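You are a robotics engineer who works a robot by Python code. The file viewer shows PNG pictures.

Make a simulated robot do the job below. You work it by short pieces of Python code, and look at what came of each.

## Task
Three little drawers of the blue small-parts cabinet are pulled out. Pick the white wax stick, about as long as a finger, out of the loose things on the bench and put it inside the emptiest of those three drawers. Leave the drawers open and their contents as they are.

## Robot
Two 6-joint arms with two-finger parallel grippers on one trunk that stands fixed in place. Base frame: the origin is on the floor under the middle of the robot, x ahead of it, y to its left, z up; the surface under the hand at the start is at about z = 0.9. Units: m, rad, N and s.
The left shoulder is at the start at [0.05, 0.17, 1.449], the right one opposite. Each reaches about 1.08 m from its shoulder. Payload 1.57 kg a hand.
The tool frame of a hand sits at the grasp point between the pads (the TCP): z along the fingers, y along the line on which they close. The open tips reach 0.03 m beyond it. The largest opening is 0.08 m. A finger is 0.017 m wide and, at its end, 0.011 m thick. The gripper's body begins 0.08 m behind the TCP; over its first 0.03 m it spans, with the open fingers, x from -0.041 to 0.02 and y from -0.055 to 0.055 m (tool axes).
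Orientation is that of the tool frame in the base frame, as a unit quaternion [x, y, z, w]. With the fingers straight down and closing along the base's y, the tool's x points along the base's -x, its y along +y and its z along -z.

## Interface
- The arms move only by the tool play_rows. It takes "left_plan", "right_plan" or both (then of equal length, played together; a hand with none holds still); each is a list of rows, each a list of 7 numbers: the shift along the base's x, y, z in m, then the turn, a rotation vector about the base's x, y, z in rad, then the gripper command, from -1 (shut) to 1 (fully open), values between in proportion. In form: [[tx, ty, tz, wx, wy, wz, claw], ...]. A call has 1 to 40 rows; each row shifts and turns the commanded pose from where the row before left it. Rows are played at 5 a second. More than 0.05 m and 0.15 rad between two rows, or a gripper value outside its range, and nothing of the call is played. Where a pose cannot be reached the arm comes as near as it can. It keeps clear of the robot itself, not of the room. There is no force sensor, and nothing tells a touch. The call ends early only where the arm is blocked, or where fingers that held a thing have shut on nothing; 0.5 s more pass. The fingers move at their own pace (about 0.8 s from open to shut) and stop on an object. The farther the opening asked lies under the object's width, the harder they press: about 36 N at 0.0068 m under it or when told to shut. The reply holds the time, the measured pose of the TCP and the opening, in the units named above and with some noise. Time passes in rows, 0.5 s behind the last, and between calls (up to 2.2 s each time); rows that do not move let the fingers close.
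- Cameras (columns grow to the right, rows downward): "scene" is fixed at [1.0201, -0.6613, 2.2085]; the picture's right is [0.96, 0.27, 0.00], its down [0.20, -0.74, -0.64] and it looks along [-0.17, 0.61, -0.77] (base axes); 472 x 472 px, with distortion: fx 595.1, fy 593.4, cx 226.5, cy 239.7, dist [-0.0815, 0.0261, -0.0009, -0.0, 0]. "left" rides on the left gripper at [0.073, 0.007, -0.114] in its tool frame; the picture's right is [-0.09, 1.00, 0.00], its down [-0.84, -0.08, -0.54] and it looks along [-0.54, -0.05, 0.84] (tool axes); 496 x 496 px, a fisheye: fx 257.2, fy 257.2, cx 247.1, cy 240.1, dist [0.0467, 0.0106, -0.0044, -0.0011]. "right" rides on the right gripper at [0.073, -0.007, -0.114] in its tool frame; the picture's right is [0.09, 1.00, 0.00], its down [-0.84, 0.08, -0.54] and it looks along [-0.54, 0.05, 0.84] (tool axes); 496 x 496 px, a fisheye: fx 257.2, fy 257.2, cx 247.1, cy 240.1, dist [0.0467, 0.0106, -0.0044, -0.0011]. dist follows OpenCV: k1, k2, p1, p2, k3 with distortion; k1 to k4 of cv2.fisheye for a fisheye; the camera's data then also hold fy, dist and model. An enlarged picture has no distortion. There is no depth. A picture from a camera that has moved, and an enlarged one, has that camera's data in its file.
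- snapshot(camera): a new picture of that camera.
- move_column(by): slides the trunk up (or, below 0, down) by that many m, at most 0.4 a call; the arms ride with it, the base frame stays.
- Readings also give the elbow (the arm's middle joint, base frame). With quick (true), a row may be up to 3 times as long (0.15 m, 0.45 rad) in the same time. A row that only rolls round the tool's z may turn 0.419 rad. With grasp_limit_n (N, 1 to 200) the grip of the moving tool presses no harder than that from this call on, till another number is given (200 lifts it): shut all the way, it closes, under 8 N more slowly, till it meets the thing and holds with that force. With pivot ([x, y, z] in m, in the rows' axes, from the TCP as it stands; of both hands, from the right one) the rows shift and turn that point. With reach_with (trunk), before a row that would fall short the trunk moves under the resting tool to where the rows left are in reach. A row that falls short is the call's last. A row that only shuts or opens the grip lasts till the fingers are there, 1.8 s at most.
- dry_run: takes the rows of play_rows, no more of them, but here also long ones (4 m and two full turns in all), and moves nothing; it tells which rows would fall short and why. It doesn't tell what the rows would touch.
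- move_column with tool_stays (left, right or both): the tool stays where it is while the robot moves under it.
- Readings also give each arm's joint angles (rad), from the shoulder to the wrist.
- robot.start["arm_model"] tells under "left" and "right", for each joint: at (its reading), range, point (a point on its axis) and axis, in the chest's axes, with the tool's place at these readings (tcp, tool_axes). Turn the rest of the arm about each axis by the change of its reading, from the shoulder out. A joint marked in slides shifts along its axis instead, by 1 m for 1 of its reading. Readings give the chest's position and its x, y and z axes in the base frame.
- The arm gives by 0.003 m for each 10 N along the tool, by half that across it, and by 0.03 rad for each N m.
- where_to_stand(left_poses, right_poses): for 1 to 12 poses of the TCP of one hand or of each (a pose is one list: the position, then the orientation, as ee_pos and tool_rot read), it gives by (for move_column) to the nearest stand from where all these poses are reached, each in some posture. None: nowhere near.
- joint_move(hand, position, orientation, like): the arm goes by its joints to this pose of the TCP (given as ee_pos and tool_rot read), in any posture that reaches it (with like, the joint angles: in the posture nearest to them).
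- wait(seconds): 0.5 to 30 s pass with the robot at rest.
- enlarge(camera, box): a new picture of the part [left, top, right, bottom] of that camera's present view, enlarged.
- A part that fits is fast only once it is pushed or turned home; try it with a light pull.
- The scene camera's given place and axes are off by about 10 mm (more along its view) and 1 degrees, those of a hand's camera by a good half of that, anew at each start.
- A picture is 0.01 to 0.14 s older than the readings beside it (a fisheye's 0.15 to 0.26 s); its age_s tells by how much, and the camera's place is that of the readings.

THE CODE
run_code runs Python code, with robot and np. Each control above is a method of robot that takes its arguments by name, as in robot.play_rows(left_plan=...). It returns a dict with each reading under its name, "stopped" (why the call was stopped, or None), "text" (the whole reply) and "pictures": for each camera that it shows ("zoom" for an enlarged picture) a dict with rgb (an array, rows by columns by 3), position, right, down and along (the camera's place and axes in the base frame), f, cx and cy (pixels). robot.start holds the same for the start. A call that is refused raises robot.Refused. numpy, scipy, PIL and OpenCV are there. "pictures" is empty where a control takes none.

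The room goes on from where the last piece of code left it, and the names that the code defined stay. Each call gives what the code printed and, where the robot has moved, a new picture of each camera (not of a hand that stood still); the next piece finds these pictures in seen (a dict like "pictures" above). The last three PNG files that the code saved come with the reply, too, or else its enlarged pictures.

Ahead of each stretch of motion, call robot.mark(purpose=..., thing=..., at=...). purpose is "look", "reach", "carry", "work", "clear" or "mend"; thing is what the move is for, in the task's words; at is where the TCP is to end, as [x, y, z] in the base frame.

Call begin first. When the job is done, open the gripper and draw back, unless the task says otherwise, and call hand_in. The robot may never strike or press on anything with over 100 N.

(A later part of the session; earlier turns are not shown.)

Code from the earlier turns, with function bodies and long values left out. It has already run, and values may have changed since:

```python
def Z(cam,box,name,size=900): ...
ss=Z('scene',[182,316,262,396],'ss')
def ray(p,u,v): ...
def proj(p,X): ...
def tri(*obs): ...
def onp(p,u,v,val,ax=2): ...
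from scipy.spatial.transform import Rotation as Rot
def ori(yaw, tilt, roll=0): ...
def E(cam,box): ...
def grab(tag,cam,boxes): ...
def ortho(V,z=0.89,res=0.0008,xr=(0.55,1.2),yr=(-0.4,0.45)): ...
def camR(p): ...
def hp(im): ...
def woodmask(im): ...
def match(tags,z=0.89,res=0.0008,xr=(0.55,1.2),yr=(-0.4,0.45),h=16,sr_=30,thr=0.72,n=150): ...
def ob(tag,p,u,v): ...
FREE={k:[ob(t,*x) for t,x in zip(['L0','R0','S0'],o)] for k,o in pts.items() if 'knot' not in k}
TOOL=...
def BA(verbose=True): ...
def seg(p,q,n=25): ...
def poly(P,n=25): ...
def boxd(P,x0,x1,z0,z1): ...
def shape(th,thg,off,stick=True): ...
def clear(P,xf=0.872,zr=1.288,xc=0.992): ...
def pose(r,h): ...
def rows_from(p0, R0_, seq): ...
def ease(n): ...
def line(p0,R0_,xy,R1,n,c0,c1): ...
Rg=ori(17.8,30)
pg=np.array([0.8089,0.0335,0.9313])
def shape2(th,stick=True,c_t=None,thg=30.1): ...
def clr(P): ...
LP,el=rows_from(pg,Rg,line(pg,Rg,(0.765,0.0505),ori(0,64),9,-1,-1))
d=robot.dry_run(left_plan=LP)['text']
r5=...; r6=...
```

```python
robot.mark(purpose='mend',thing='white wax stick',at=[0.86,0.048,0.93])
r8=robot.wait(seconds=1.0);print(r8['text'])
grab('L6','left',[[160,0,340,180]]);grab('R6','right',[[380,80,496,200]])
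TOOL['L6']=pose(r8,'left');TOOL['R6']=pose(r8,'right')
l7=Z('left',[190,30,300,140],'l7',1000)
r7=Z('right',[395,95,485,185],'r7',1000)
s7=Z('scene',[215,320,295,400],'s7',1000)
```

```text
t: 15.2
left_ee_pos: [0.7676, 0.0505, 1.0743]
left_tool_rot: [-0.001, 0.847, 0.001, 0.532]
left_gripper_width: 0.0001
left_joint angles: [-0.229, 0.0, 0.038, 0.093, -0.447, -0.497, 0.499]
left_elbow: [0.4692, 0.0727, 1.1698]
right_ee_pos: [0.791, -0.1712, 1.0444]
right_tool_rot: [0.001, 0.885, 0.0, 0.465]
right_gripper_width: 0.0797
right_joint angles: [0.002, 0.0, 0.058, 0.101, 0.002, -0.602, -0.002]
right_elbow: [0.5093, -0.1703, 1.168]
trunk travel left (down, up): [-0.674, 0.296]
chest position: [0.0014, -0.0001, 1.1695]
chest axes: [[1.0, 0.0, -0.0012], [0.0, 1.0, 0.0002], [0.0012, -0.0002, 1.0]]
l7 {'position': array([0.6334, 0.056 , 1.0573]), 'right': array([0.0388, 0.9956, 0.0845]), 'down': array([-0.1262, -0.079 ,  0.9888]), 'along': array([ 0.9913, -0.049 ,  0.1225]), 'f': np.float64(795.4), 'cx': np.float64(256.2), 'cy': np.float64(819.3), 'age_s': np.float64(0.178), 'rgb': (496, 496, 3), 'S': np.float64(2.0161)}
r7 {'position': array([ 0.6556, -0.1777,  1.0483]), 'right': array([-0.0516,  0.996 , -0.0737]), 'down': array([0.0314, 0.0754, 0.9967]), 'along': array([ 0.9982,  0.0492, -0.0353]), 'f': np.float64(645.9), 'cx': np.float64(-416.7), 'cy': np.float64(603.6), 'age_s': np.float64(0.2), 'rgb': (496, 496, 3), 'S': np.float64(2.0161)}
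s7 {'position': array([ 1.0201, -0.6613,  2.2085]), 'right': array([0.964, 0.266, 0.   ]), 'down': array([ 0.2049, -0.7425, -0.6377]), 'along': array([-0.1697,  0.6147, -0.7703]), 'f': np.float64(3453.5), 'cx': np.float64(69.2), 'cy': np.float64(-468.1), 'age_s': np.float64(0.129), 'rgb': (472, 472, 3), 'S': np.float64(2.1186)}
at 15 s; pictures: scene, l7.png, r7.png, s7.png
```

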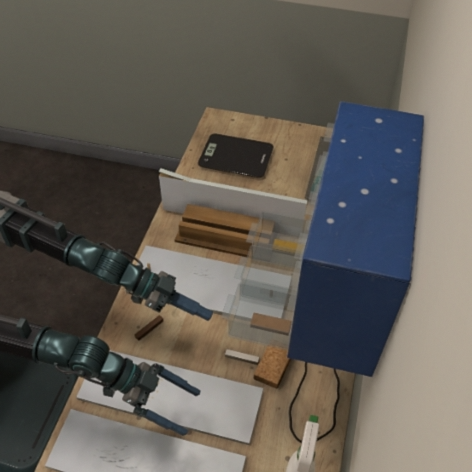

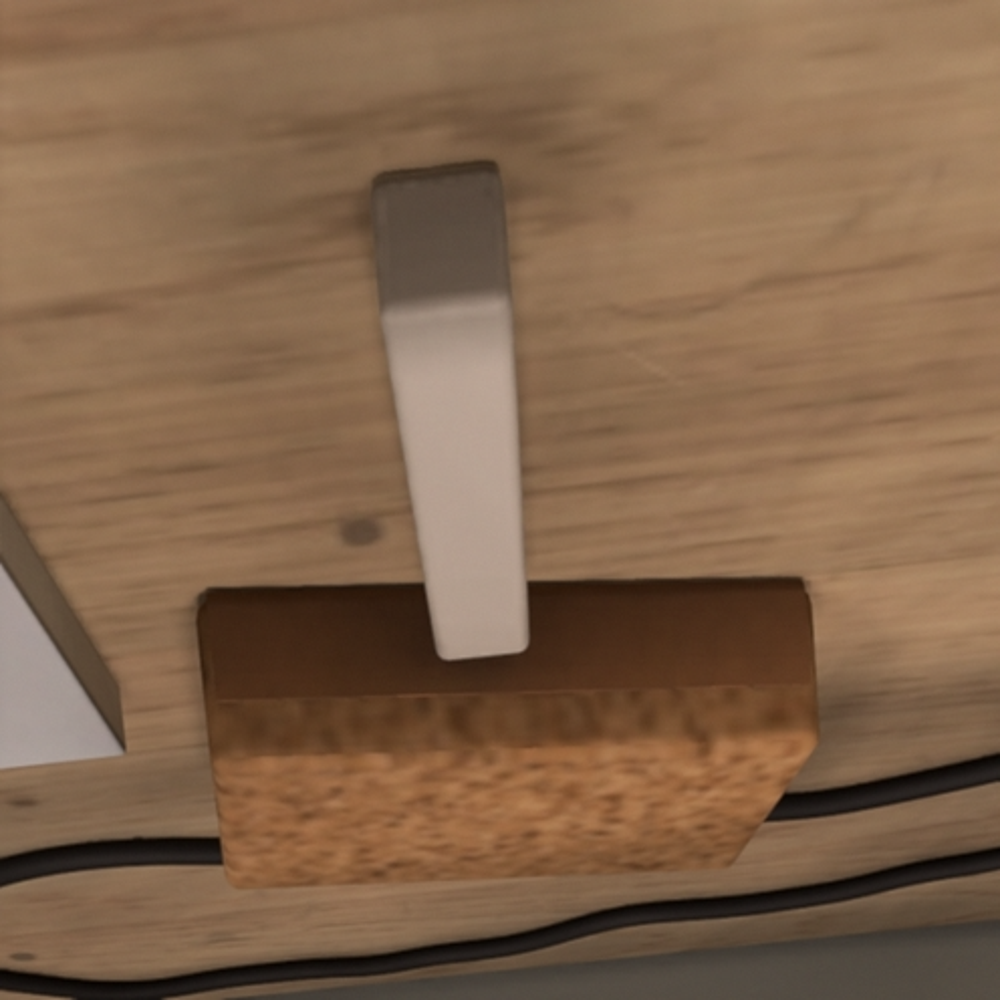

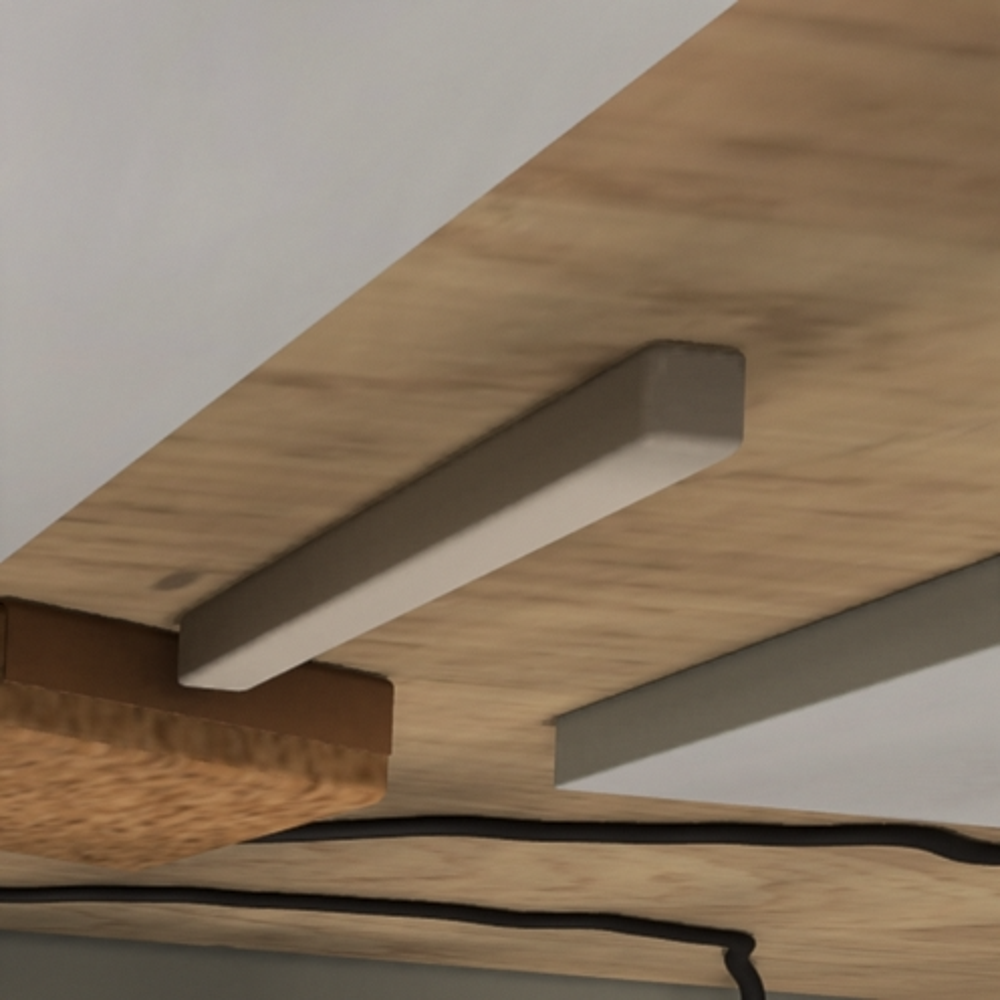

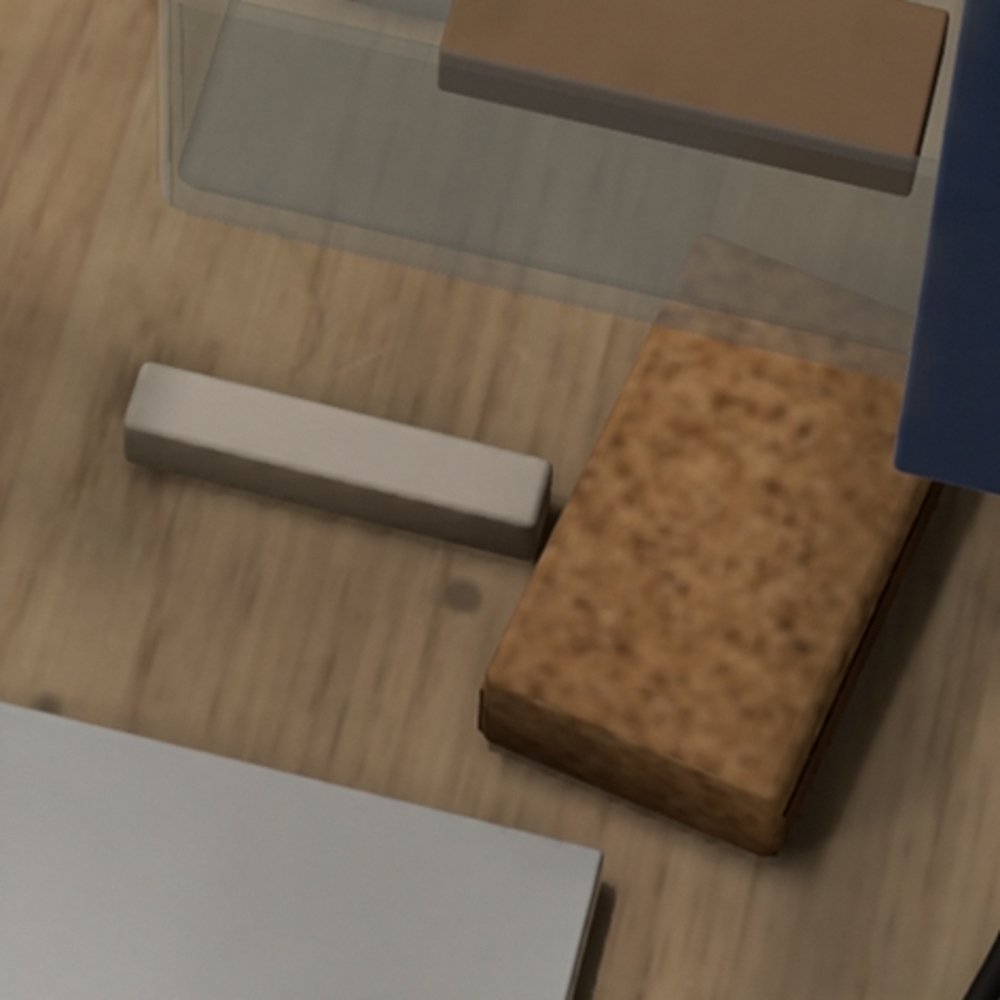

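```python
FREE['knot2']+=[ob('L6',l7,360,531),ob('R6',r7,177,580)]
FREE['n nr']=[ob('L6',l7,382,313),ob('R6',r7,650,436),ob('S0',s7,123,426)]
FREE['n nl']=[ob('L6',l7,511,298),ob('R6',r7,743,442),ob('S0',s7,142,361)]
FREE['n fr']=[ob('L6',l7,438,661),ob('R6',r7,177,686),ob('S0',s7,534,529)]
FREE['n fl']=[ob('L6',l7,529,652),ob('R6',r7,246,691),ob('S0',s7,551,460)]
FREE['n nr b']=[ob('L6',l7,372,183),ob('R6',r7,655,341),ob('S0',s7,125,460)]
XB,PB,PT=BA(False)
for k in PT:
    if k.startswith('n ') or k=='knot2': print(k,PT[k])
C=np.mean([PT[k] for k in('n nr','n nl','n fr','n fl')],0);dv=PT['n fr']+PT['n fl']-PT['n nr']-PT['n nl'];yaw2=np.degrees(np.arctan2(dv[1],dv[0]));print(C,yaw2,np.linalg.norm(dv)/2)
print('cork corner before/after',onp(ss,803,662,0.93),onp(s7,487,680,0.93))
f8=Z('left',[170,195,330,355],'f8',1000)
```

```text
knot2 [0.9004 0.0313 0.8993]
n nr [0.8278 0.0424 0.9148]
n nl [0.8279 0.0576 0.9145]
n fr [0.9119 0.0414 0.915 ]
n fl [0.9119 0.0569 0.9151]
n nr b [0.8279 0.0427 0.9004]
[0.8699 0.0496 0.9148] -0.5572545558853023 0.08410586322751995
cork corner before/after [ 0.9104 -0.0239  0.93  ] [ 0.9111 -0.0228  0.93  ]
f8 {'position': array([0.6334, 0.056 , 1.0573]), 'right': array([0.0388, 0.9956, 0.0845]), 'down': array([-0.1262, -0.079 ,  0.9888]), 'along': array([ 0.9913, -0.049 ,  0.1225]), 'f': np.float64(729.4), 'cx': np.float64(238.3), 'cy': np.float64(136.0), 'age_s': np.float64(0.178), 'rgb': (496, 496, 3), 'S': np.float64(2.0161)}
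at 15 s; pictures: f8.png
```

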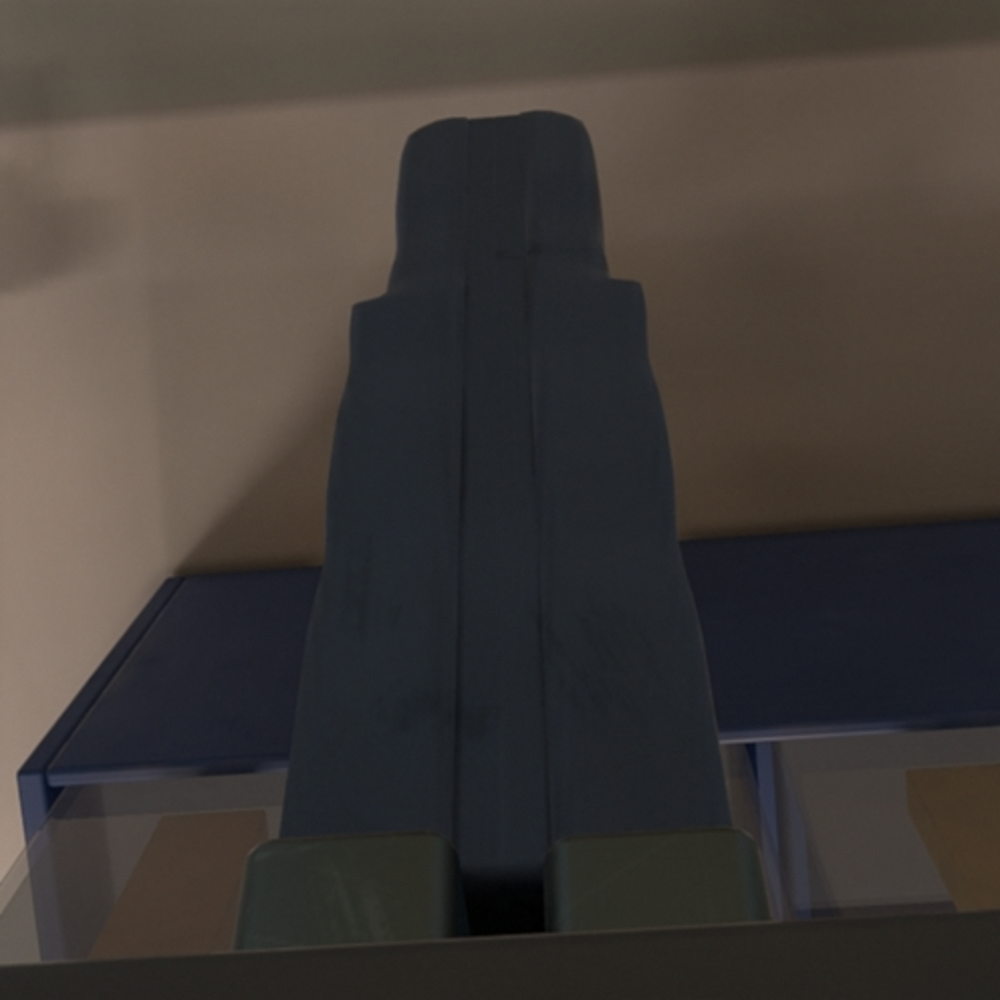

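```python
p8=np.array([0.7678,0.0502,1.0735]);R8=Rot.from_quat([-0.0015,0.847,0.0,0.532])
Rg2=ori(-0.5,27)
LP,el=rows_from(p8,R8,line(p8,R8,(0.860,0.0497),Rg2,9,-0.6,0))
d=robot.dry_run(left_plan=LP)['text'];print(el,d)
if 'every row is in reach' in d:
    robot.mark(purpose='mend',thing='white wax stick',at=[0.860,0.0497,0.9305])
    r9=robot.play_rows(left_plan=LP,grasp_limit_n=200);print(r9['text'])
    grab('L9','left',[]);grab('R9','right',[]);TOOL['L9']=pose(r9,'left')
    l9=Z('left',[185,115,315,245],'l9',1000)
    r9z=Z('right',[400,100,490,190],'r9',1000)
```

```text
[0.86   0.0497 0.9723] every row is in reach
t: 17.5
left_ee_pos: [0.8592, 0.0481, 0.9733]
left_tool_rot: [0.003, 0.972, 0.0, 0.236]
left_gripper_width: 0.0394
left_joint angles: [-0.169, 0.0, 0.133, 0.185, -0.084, -1.101, 0.183]
left_elbow: [0.658, 0.0646, 1.1675]
right_ee_pos: [0.7905, -0.1713, 1.044]
right_tool_rot: [0.001, 0.885, -0.001, 0.466]
right_gripper_width: 0.0797
right_joint angles: [0.0, 0.0, 0.058, 0.099, 0.002, -0.599, 0.0]
right_elbow: [0.5079, -0.17, 1.1694]
left joints allow a turn about the tool's z of: [3.142, -2.793]
trunk travel left (down, up): [-0.674, 0.296]
chest position: [0.0026, 0.0001, 1.1685]
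chest axes: [[1.0, 0.0, -0.0015], [0.0, 1.0, 0.0002], [0.0015, -0.0002, 1.0]]
l9 {'position': array([0.7433, 0.0561, 1.0398]), 'right': array([0.0885, 0.9951, 0.0422]), 'down': array([ 0.4956, -0.0807,  0.8649]), 'along': array([ 0.864 , -0.0556, -0.5004]), 'f': np.float64(896.9), 'cx': np.float64(236.3), 'cy': np.float64(478.2), 'age_s': np.float64(0.172), 'rgb': (496, 496, 3), 'S': np.float64(2.0161)}
r9 {'position': array([ 0.6557, -0.1781,  1.0487]), 'right': array([-0.0527,  0.9958, -0.0745]), 'down': array([0.0251, 0.0759, 0.9968]), 'along': array([ 0.9983,  0.0507, -0.029 ]), 'f': np.float64(633.5), 'cx': np.float64(-424.6), 'cy': np.float64(582.7), 'age_s': np.float64(0.194), 'rgb': (496, 496, 3), 'S': np.float64(2.0161)}
at 17 s; pictures: scene, left, l9.png, r9.png
```

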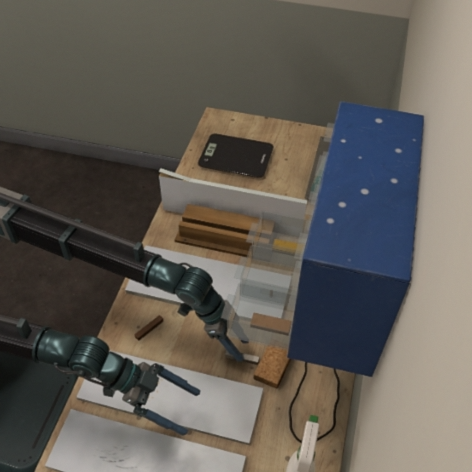

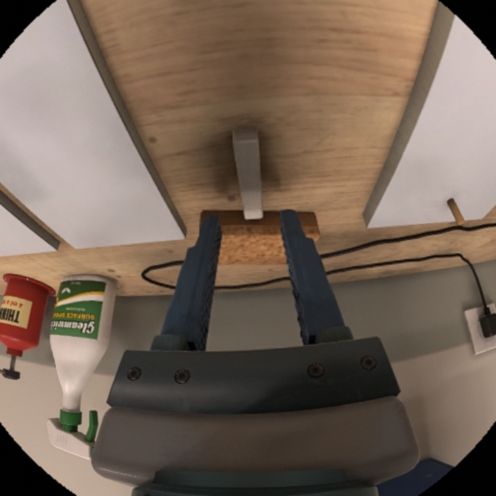

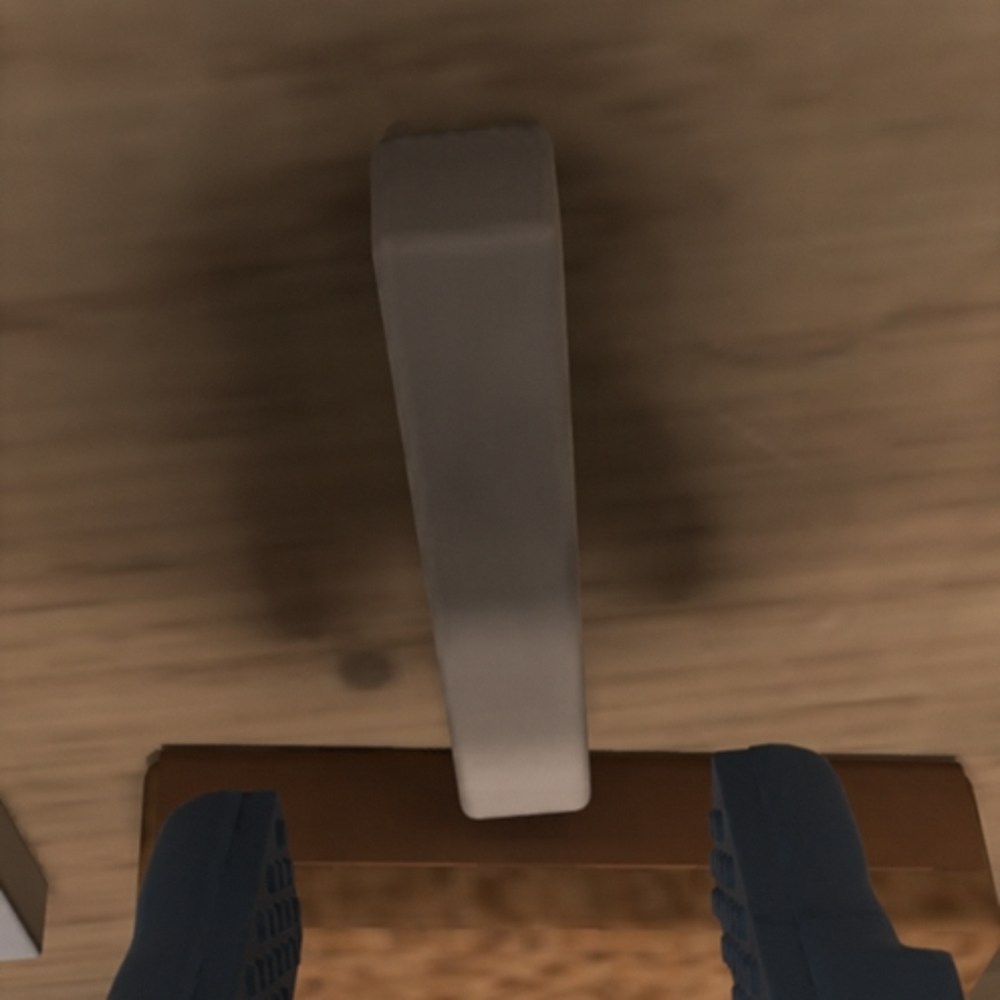

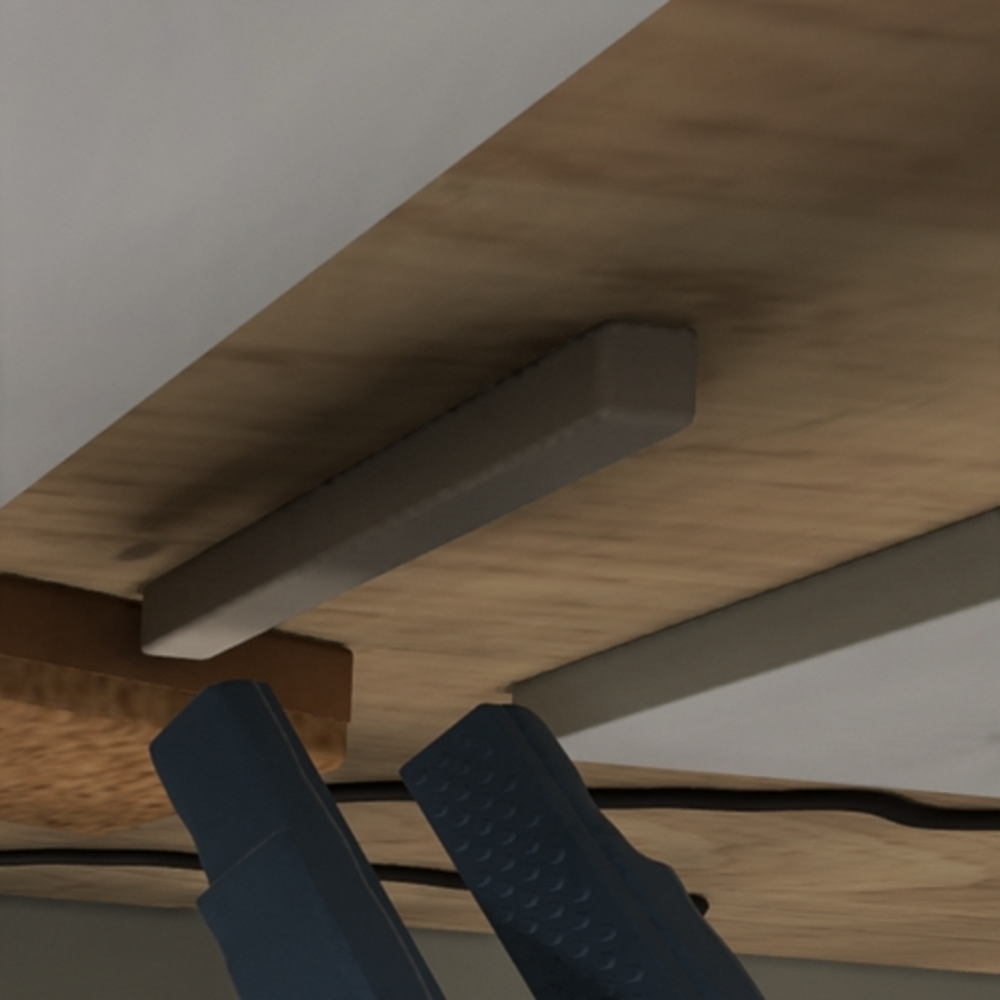

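```python
FREE['knot2']+=[ob('L9',l9,365,667),ob('R9',r9z,138,551)]
FREE['n nr']+=[ob('L9',l9,372,247),ob('R9',r9z,602,411)]
FREE['n nl']+=[ob('L9',l9,562,232),ob('R9',r9z,695,420)]
FREE['n fr']+=[ob('L9',l9,464,821),ob('R9',r9z,140,655)]
FREE['n fl']+=[ob('L9',l9,591,810),ob('R9',r9z,208,660)]
FREE['n nr b']+=[ob('L9',l9,371,140),ob('R9',r9z,607,319)]
FREE['n tip-']=[ob('L9',l9,277,791),ob('R9',r9z,269,683)]
FREE['n tip+']=[ob('L9',l9,712,753),ob('R9',r9z,479,703)]
XB,PB,PT=BA(False)
for k in PT:
    if k.startswith('n ') or k=='knot2': print(k,PT[k])
print(0.89+XB[18])
```

```text
knot2 [0.9004 0.0313 0.8995]
n nr [0.8278 0.0424 0.9151]
n nl [0.8282 0.0578 0.9147]
n fr [0.9119 0.0415 0.9155]
n fl [0.9119 0.0571 0.9155]
n nr b [0.8279 0.0426 0.9008]
n tip- [0.8656 0.0275 0.9425]
n tip+ [0.8666 0.0686 0.9421]
0.9001491757307236
at 17 s; pictures: none, as the robot has not moved
```

```python
r10=robot.move_column(by=-0.042);print(r10['left_ee_pos'],r10['left_tool_rot'],r10['stopped'])
r11=robot.play_rows(left_plan=[[0,0,0,0,0,0,-1]]);print(r11['text'])
l11=Z('left',[205,165,295,270],'l11',900)
r11z=E('right',[410,110,480,180])
robot.mark(purpose='mend',thing='white wax stick',at=[0.860,0.049,0.946])
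r12=robot.move_column(by=0.015);print(r12['text'])
l12=Z('left',[205,165,295,270],'l12',900)
r12z=Z('right',[410,110,480,180],'r12',900)
```

```text
[0.86, 0.049, 0.9295] [0.003, 0.971, -0.001, 0.238] None
t: 19.3
left_ee_pos: [0.8588, 0.0486, 0.9305]
left_tool_rot: [0.004, 0.972, 0.0, 0.237]
left_gripper_width: 0.0148
left_joint angles: [-0.169, 0.0, 0.133, 0.185, -0.086, -1.1, 0.183]
left_elbow: [0.659, 0.0672, 1.1262]
right_ee_pos: [0.791, -0.1714, 1.0025]
right_tool_rot: [0.0, 0.885, 0.0, 0.466]
right_gripper_width: 0.0797
right_joint angles: [0.0, 0.0, 0.058, 0.101, 0.0, -0.599, 0.002]
right_elbow: [0.5081, -0.1733, 1.1253]
left joints allow a turn about the tool's z of: [3.142, -2.793]
trunk travel left (down, up): [-0.632, 0.338]
chest position: [0.0021, -0.0003, 1.1263]
chest axes: [[1.0, 0.0001, -0.001], [-0.0001, 1.0, 0.0001], [0.001, -0.0001, 1.0]]
l11 {'position': array([0.7423, 0.0562, 0.9984]), 'right': array([0.0876, 0.9952, 0.0433]), 'down': array([ 0.493 , -0.0811,  0.8662]), 'along': array([ 0.8655, -0.0546, -0.4978]), 'f': np.float64(1180.3), 'cx': np.float64(233.8), 'cy': np.float64(356.7), 'age_s': np.float64(0.16), 'rgb': (496, 496, 3), 'S': np.float64(1.8145)}
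t: 20.2
left_ee_pos: [0.8605, 0.0478, 0.9442]
left_tool_rot: [0.002, 0.972, 0.0, 0.237]
left_gripper_width: 0.0148
left_joint angles: [-0.169, 0.0, 0.133, 0.185, -0.084, -1.098, 0.183]
left_elbow: [0.6557, 0.0664, 1.1389]
right_ee_pos: [0.7912, -0.1698, 1.0157]
right_tool_rot: [0.001, 0.885, 0.0, 0.466]
right_gripper_width: 0.0797
right_joint angles: [0.0, 0.0, 0.058, 0.101, 0.0, -0.599, 0.0]
right_elbow: [0.5077, -0.1695, 1.1425]
trunk travel left (down, up): [-0.647, 0.323]
chest position: [0.0018, 0.0007, 1.1408]
chest axes: [[1.0, -0.0001, -0.0016], [0.0001, 1.0, 0.0002], [0.0016, -0.0002, 1.0]]
l12 {'position': array([0.7443, 0.0568, 1.0122]), 'right': array([0.0865, 0.9953, 0.0421]), 'down': array([ 0.4924, -0.0794,  0.8667]), 'along': array([ 0.866 , -0.0542, -0.497 ]), 'f': np.float64(1180.3), 'cx': np.float64(233.8), 'cy': np.float64(356.7), 'age_s': np.float64(0.176), 'rgb': (496, 496, 3), 'S': np.float64(1.8145)}
r12 {'position': array([ 0.6556, -0.1767,  1.0203]), 'right': array([-0.0514,  0.9958, -0.0755]), 'down': array([0.0266, 0.0769, 0.9967]), 'along': array([ 0.9983,  0.0493, -0.0304]), 'f': np.float64(835.5), 'cx': np.float64(-609.2), 'cy': np.float64(668.7), 'age_s': np.float64(0.198), 'rgb': (496, 496, 3), 'S': np.float64(1.8145)}
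at 20 s; pictures: scene, right, left, l11.png, l12.png, r12.png
```

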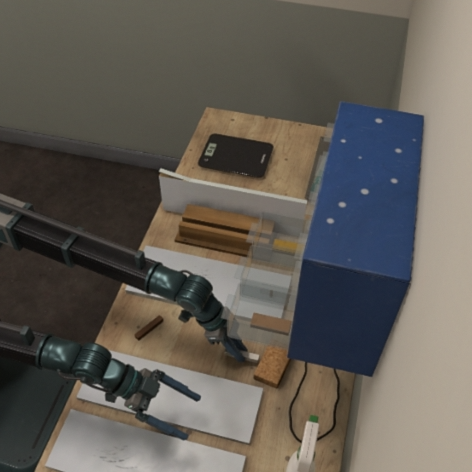

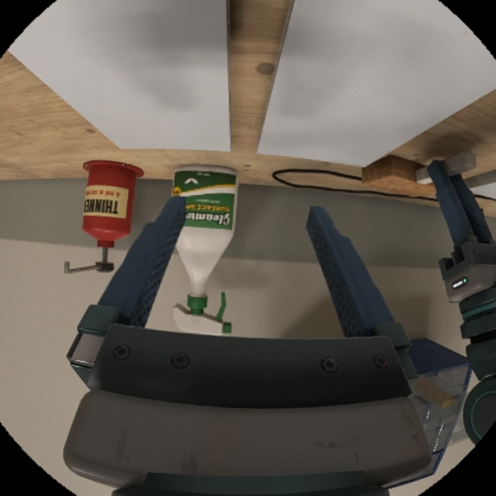

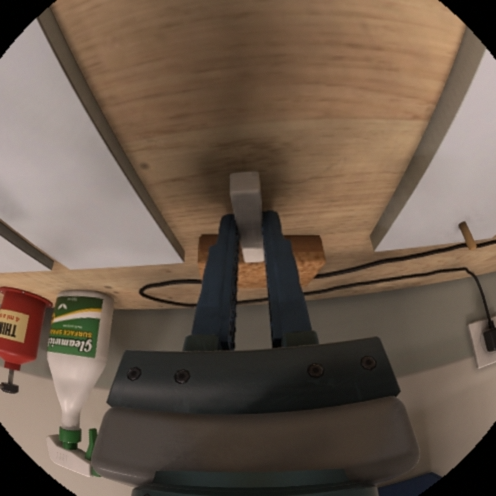

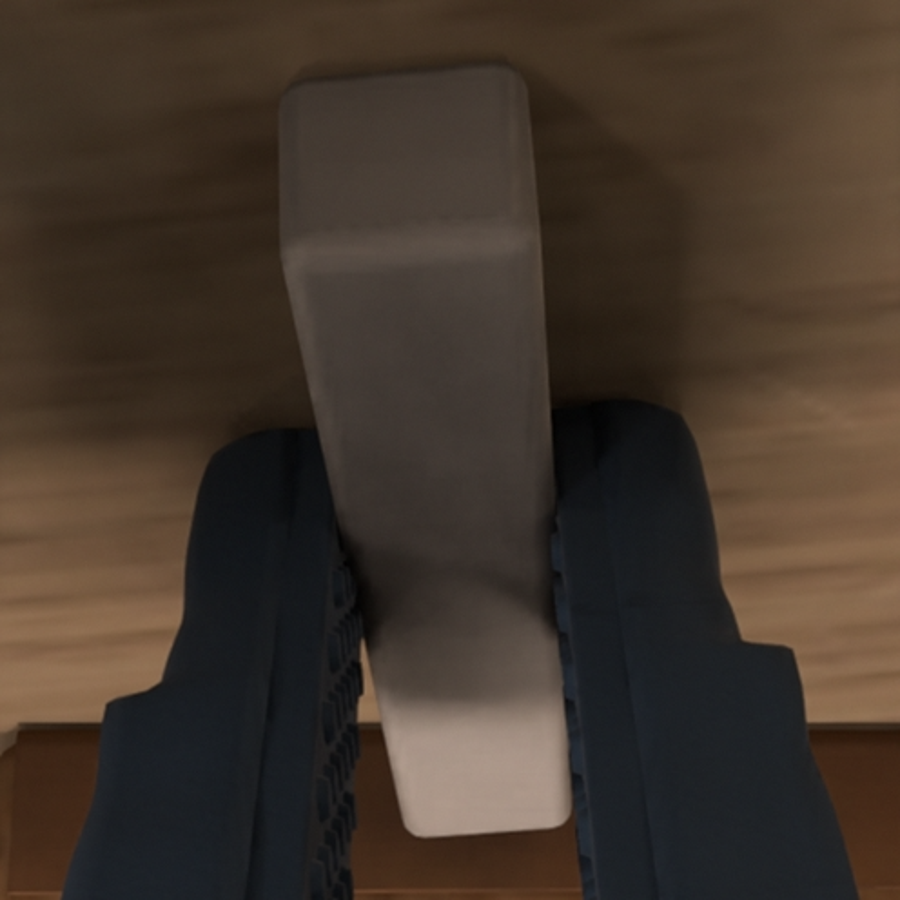

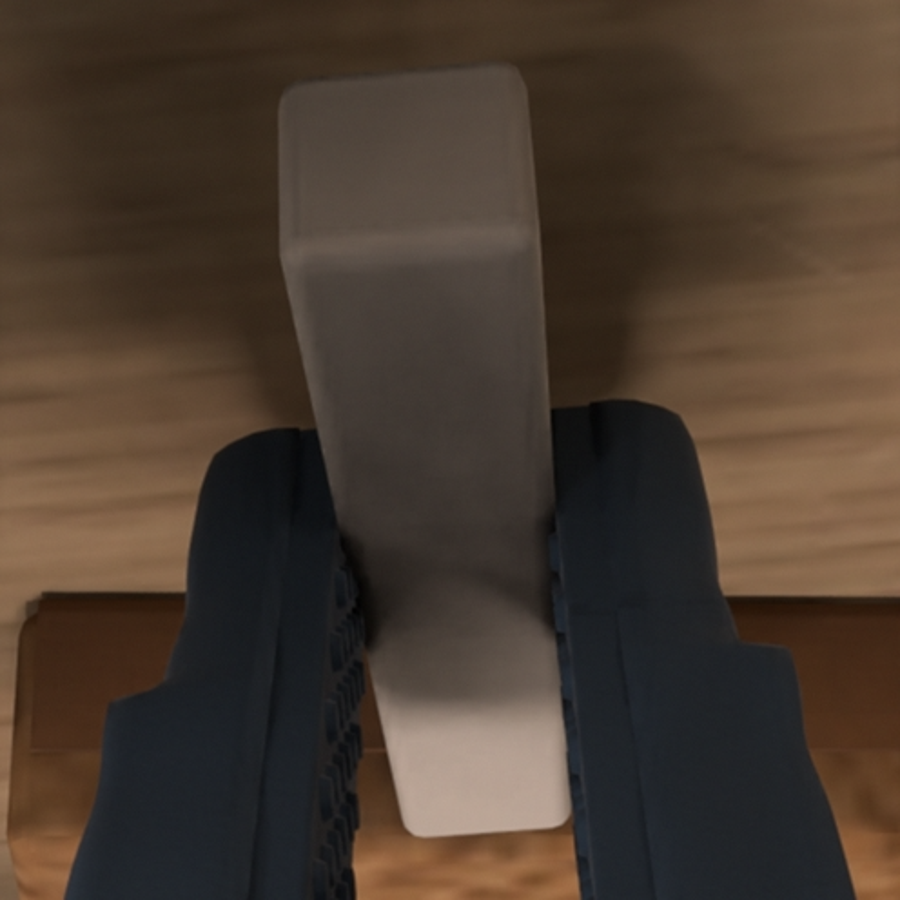

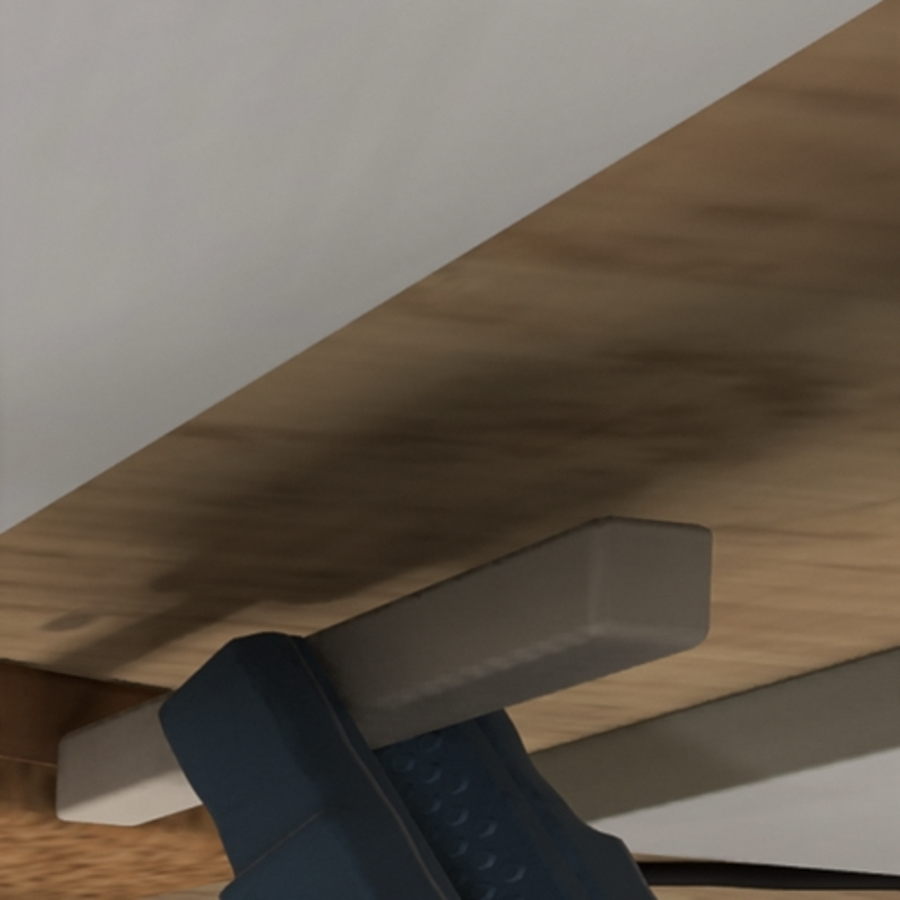

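```python
pg2=np.array([0.8596,0.0485,0.9300]);thg2=27.4
cs_t=ori(-0.4,thg2).inv().apply(np.array([0.8699,0.0485,0.9075])-pg2);print(cs_t)
p12=np.array([0.8598,0.0484,0.9447])
LP,el=rows_from(p12,Rg2,line(p12,Rg2,(0.765,0.0505),ori(0,62),12,-1,-1))
d=robot.dry_run(left_plan=LP)['text'];print(el,d)
if 'every row is in reach' in d:
    robot.mark(purpose='carry',thing='white wax stick',at=[0.93,0.0505,1.264])
    r13=robot.play_rows(left_plan=LP);print(r13['text'])
    l13=Z('left',[205,165,295,270],'l13',900)
```

```text
[0.0012 0.0001 0.0247]
[0.765  0.0505 1.0381] every row is in reach
t: 23.0
left_ee_pos: [0.7656, 0.0488, 1.0386]
left_tool_rot: [0.002, 0.856, 0.0, 0.517]
left_gripper_width: 0.0148
left_joint angles: [-0.229, 0.0, 0.042, 0.091, -0.412, -0.527, 0.464]
left_elbow: [0.4699, 0.0704, 1.1434]
right_ee_pos: [0.7911, -0.1698, 1.016]
right_tool_rot: [0.001, 0.884, 0.0, 0.467]
right_gripper_width: 0.0797
right_joint angles: [0.0, 0.0, 0.058, 0.101, 0.0, -0.599, 0.0]
right_elbow: [0.5077, -0.1695, 1.1425]
left joints allow a turn about the tool's z of: [3.491, -2.443]
trunk travel left (down, up): [-0.647, 0.323]
chest position: [0.0015, 0.0008, 1.1408]
chest axes: [[1.0, 0.0, -0.0013], [0.0, 1.0, 0.0002], [0.0013, -0.0002, 1.0]]
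l13 {'position': array([0.6318, 0.0574, 1.0266]), 'right': array([0.0428, 0.9956, 0.0838]), 'down': array([-0.0938, -0.0796,  0.9924]), 'along': array([ 0.9947, -0.0503,  0.09  ]), 'f': np.float64(1180.3), 'cx': np.float64(233.8), 'cy': np.float64(356.7), 'age_s': np.float64(0.155), 'rgb': (496, 496, 3), 'S': np.float64(1.8145)}
at 23 s; pictures: scene, left, l13.png
```

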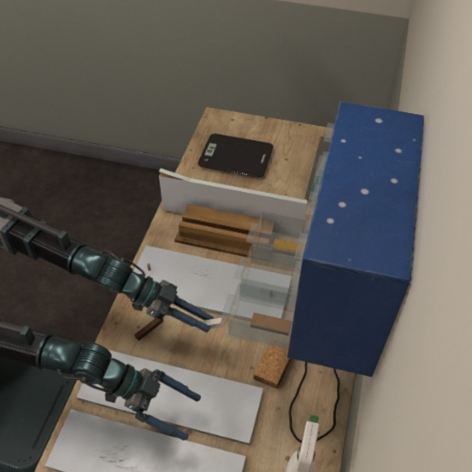

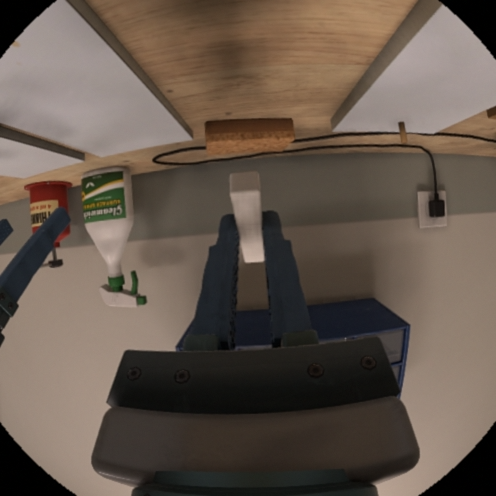

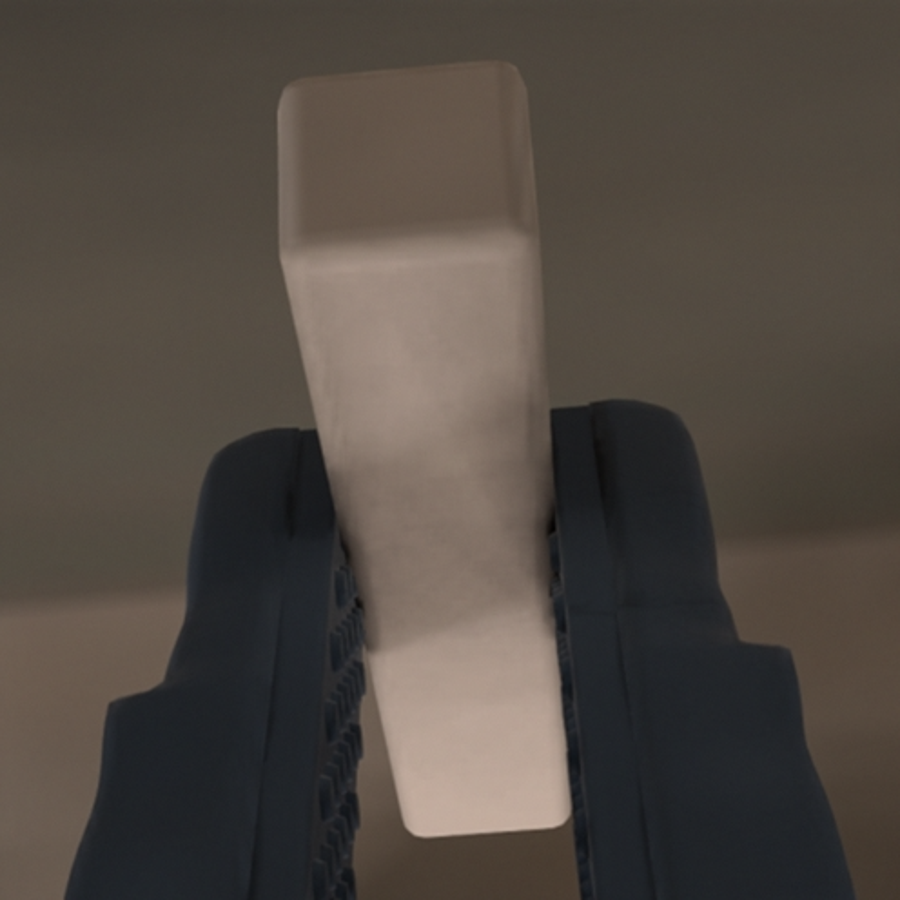

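```python
robot.mark(purpose='carry',thing='white wax stick',at=[0.93,0.0505,1.264])
r14=robot.move_column(by=0.320);print(r14['text'])
l14=Z('left',[205,165,295,270],'l14',700)
grab('L14','left',[]);grab('R14','right',[]);TOOL['L14']=pose(r14,'left')
l14b=Z('left',[150,100,350,300],'l14b',1200)
r14z=Z('right',[300,110,496,306],'r14',1200)
```

```text
t: 27.0
left_ee_pos: [0.7665, 0.0491, 1.3581]
left_tool_rot: [0.002, 0.856, 0.0, 0.517]
left_gripper_width: 0.0148
left_joint angles: [-0.229, 0.0, 0.042, 0.091, -0.41, -0.529, 0.463]
left_elbow: [0.4728, 0.0701, 1.4633]
right_ee_pos: [0.7911, -0.1721, 1.3372]
right_tool_rot: [0.0, 0.884, 0.001, 0.467]
right_gripper_width: 0.0797
right_joint angles: [0.002, 0.0, 0.058, 0.099, 0.002, -0.597, -0.002]
right_elbow: [0.5061, -0.1685, 1.4627]
trunk travel left (down, up): [-0.967, 0.003]
chest position: [0.0021, 0.0005, 1.4617]
chest axes: [[1.0, 0.0, -0.0013], [0.0, 1.0, 0.0002], [0.0013, -0.0002, 1.0]]
l14 {'position': array([0.6314, 0.0568, 1.3469]), 'right': array([0.044 , 0.9953, 0.0864]), 'down': array([-0.0935, -0.082 ,  0.9922]), 'along': array([ 0.9946, -0.0517,  0.0895]), 'f': np.float64(1180.3), 'cx': np.float64(233.8), 'cy': np.float64(356.7), 'age_s': np.float64(0.17), 'rgb': (496, 496, 3), 'S': np.float64(1.4113)}
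l14b {'position': array([0.6314, 0.0568, 1.3469]), 'right': array([0.044 , 0.9953, 0.0864]), 'down': array([-0.0935, -0.082 ,  0.9922]), 'along': array([ 0.9946, -0.0517,  0.0895]), 'f': np.float64(555.4), 'cx': np.float64(239.8), 'cy': np.float64(353.0), 'age_s': np.float64(0.17), 'rgb': (496, 496, 3), 'S': np.float64(2.4194)}
r14 {'position': array([ 0.6558, -0.1779,  1.3406]), 'right': array([-0.0523,  0.9957, -0.0763]), 'down': array([0.0234, 0.0776, 0.9967]), 'along': array([ 0.9984,  0.0503, -0.0275]), 'f': np.float64(386.8), 'cx': np.float64(-81.1), 'cy': np.float64(328.5), 'age_s': np.float64(0.192), 'rgb': (496, 496, 3), 'S': np.float64(2.4194)}
at 27 s; pictures: scene, right, left, l14.png, l14b.png, r14.png
```

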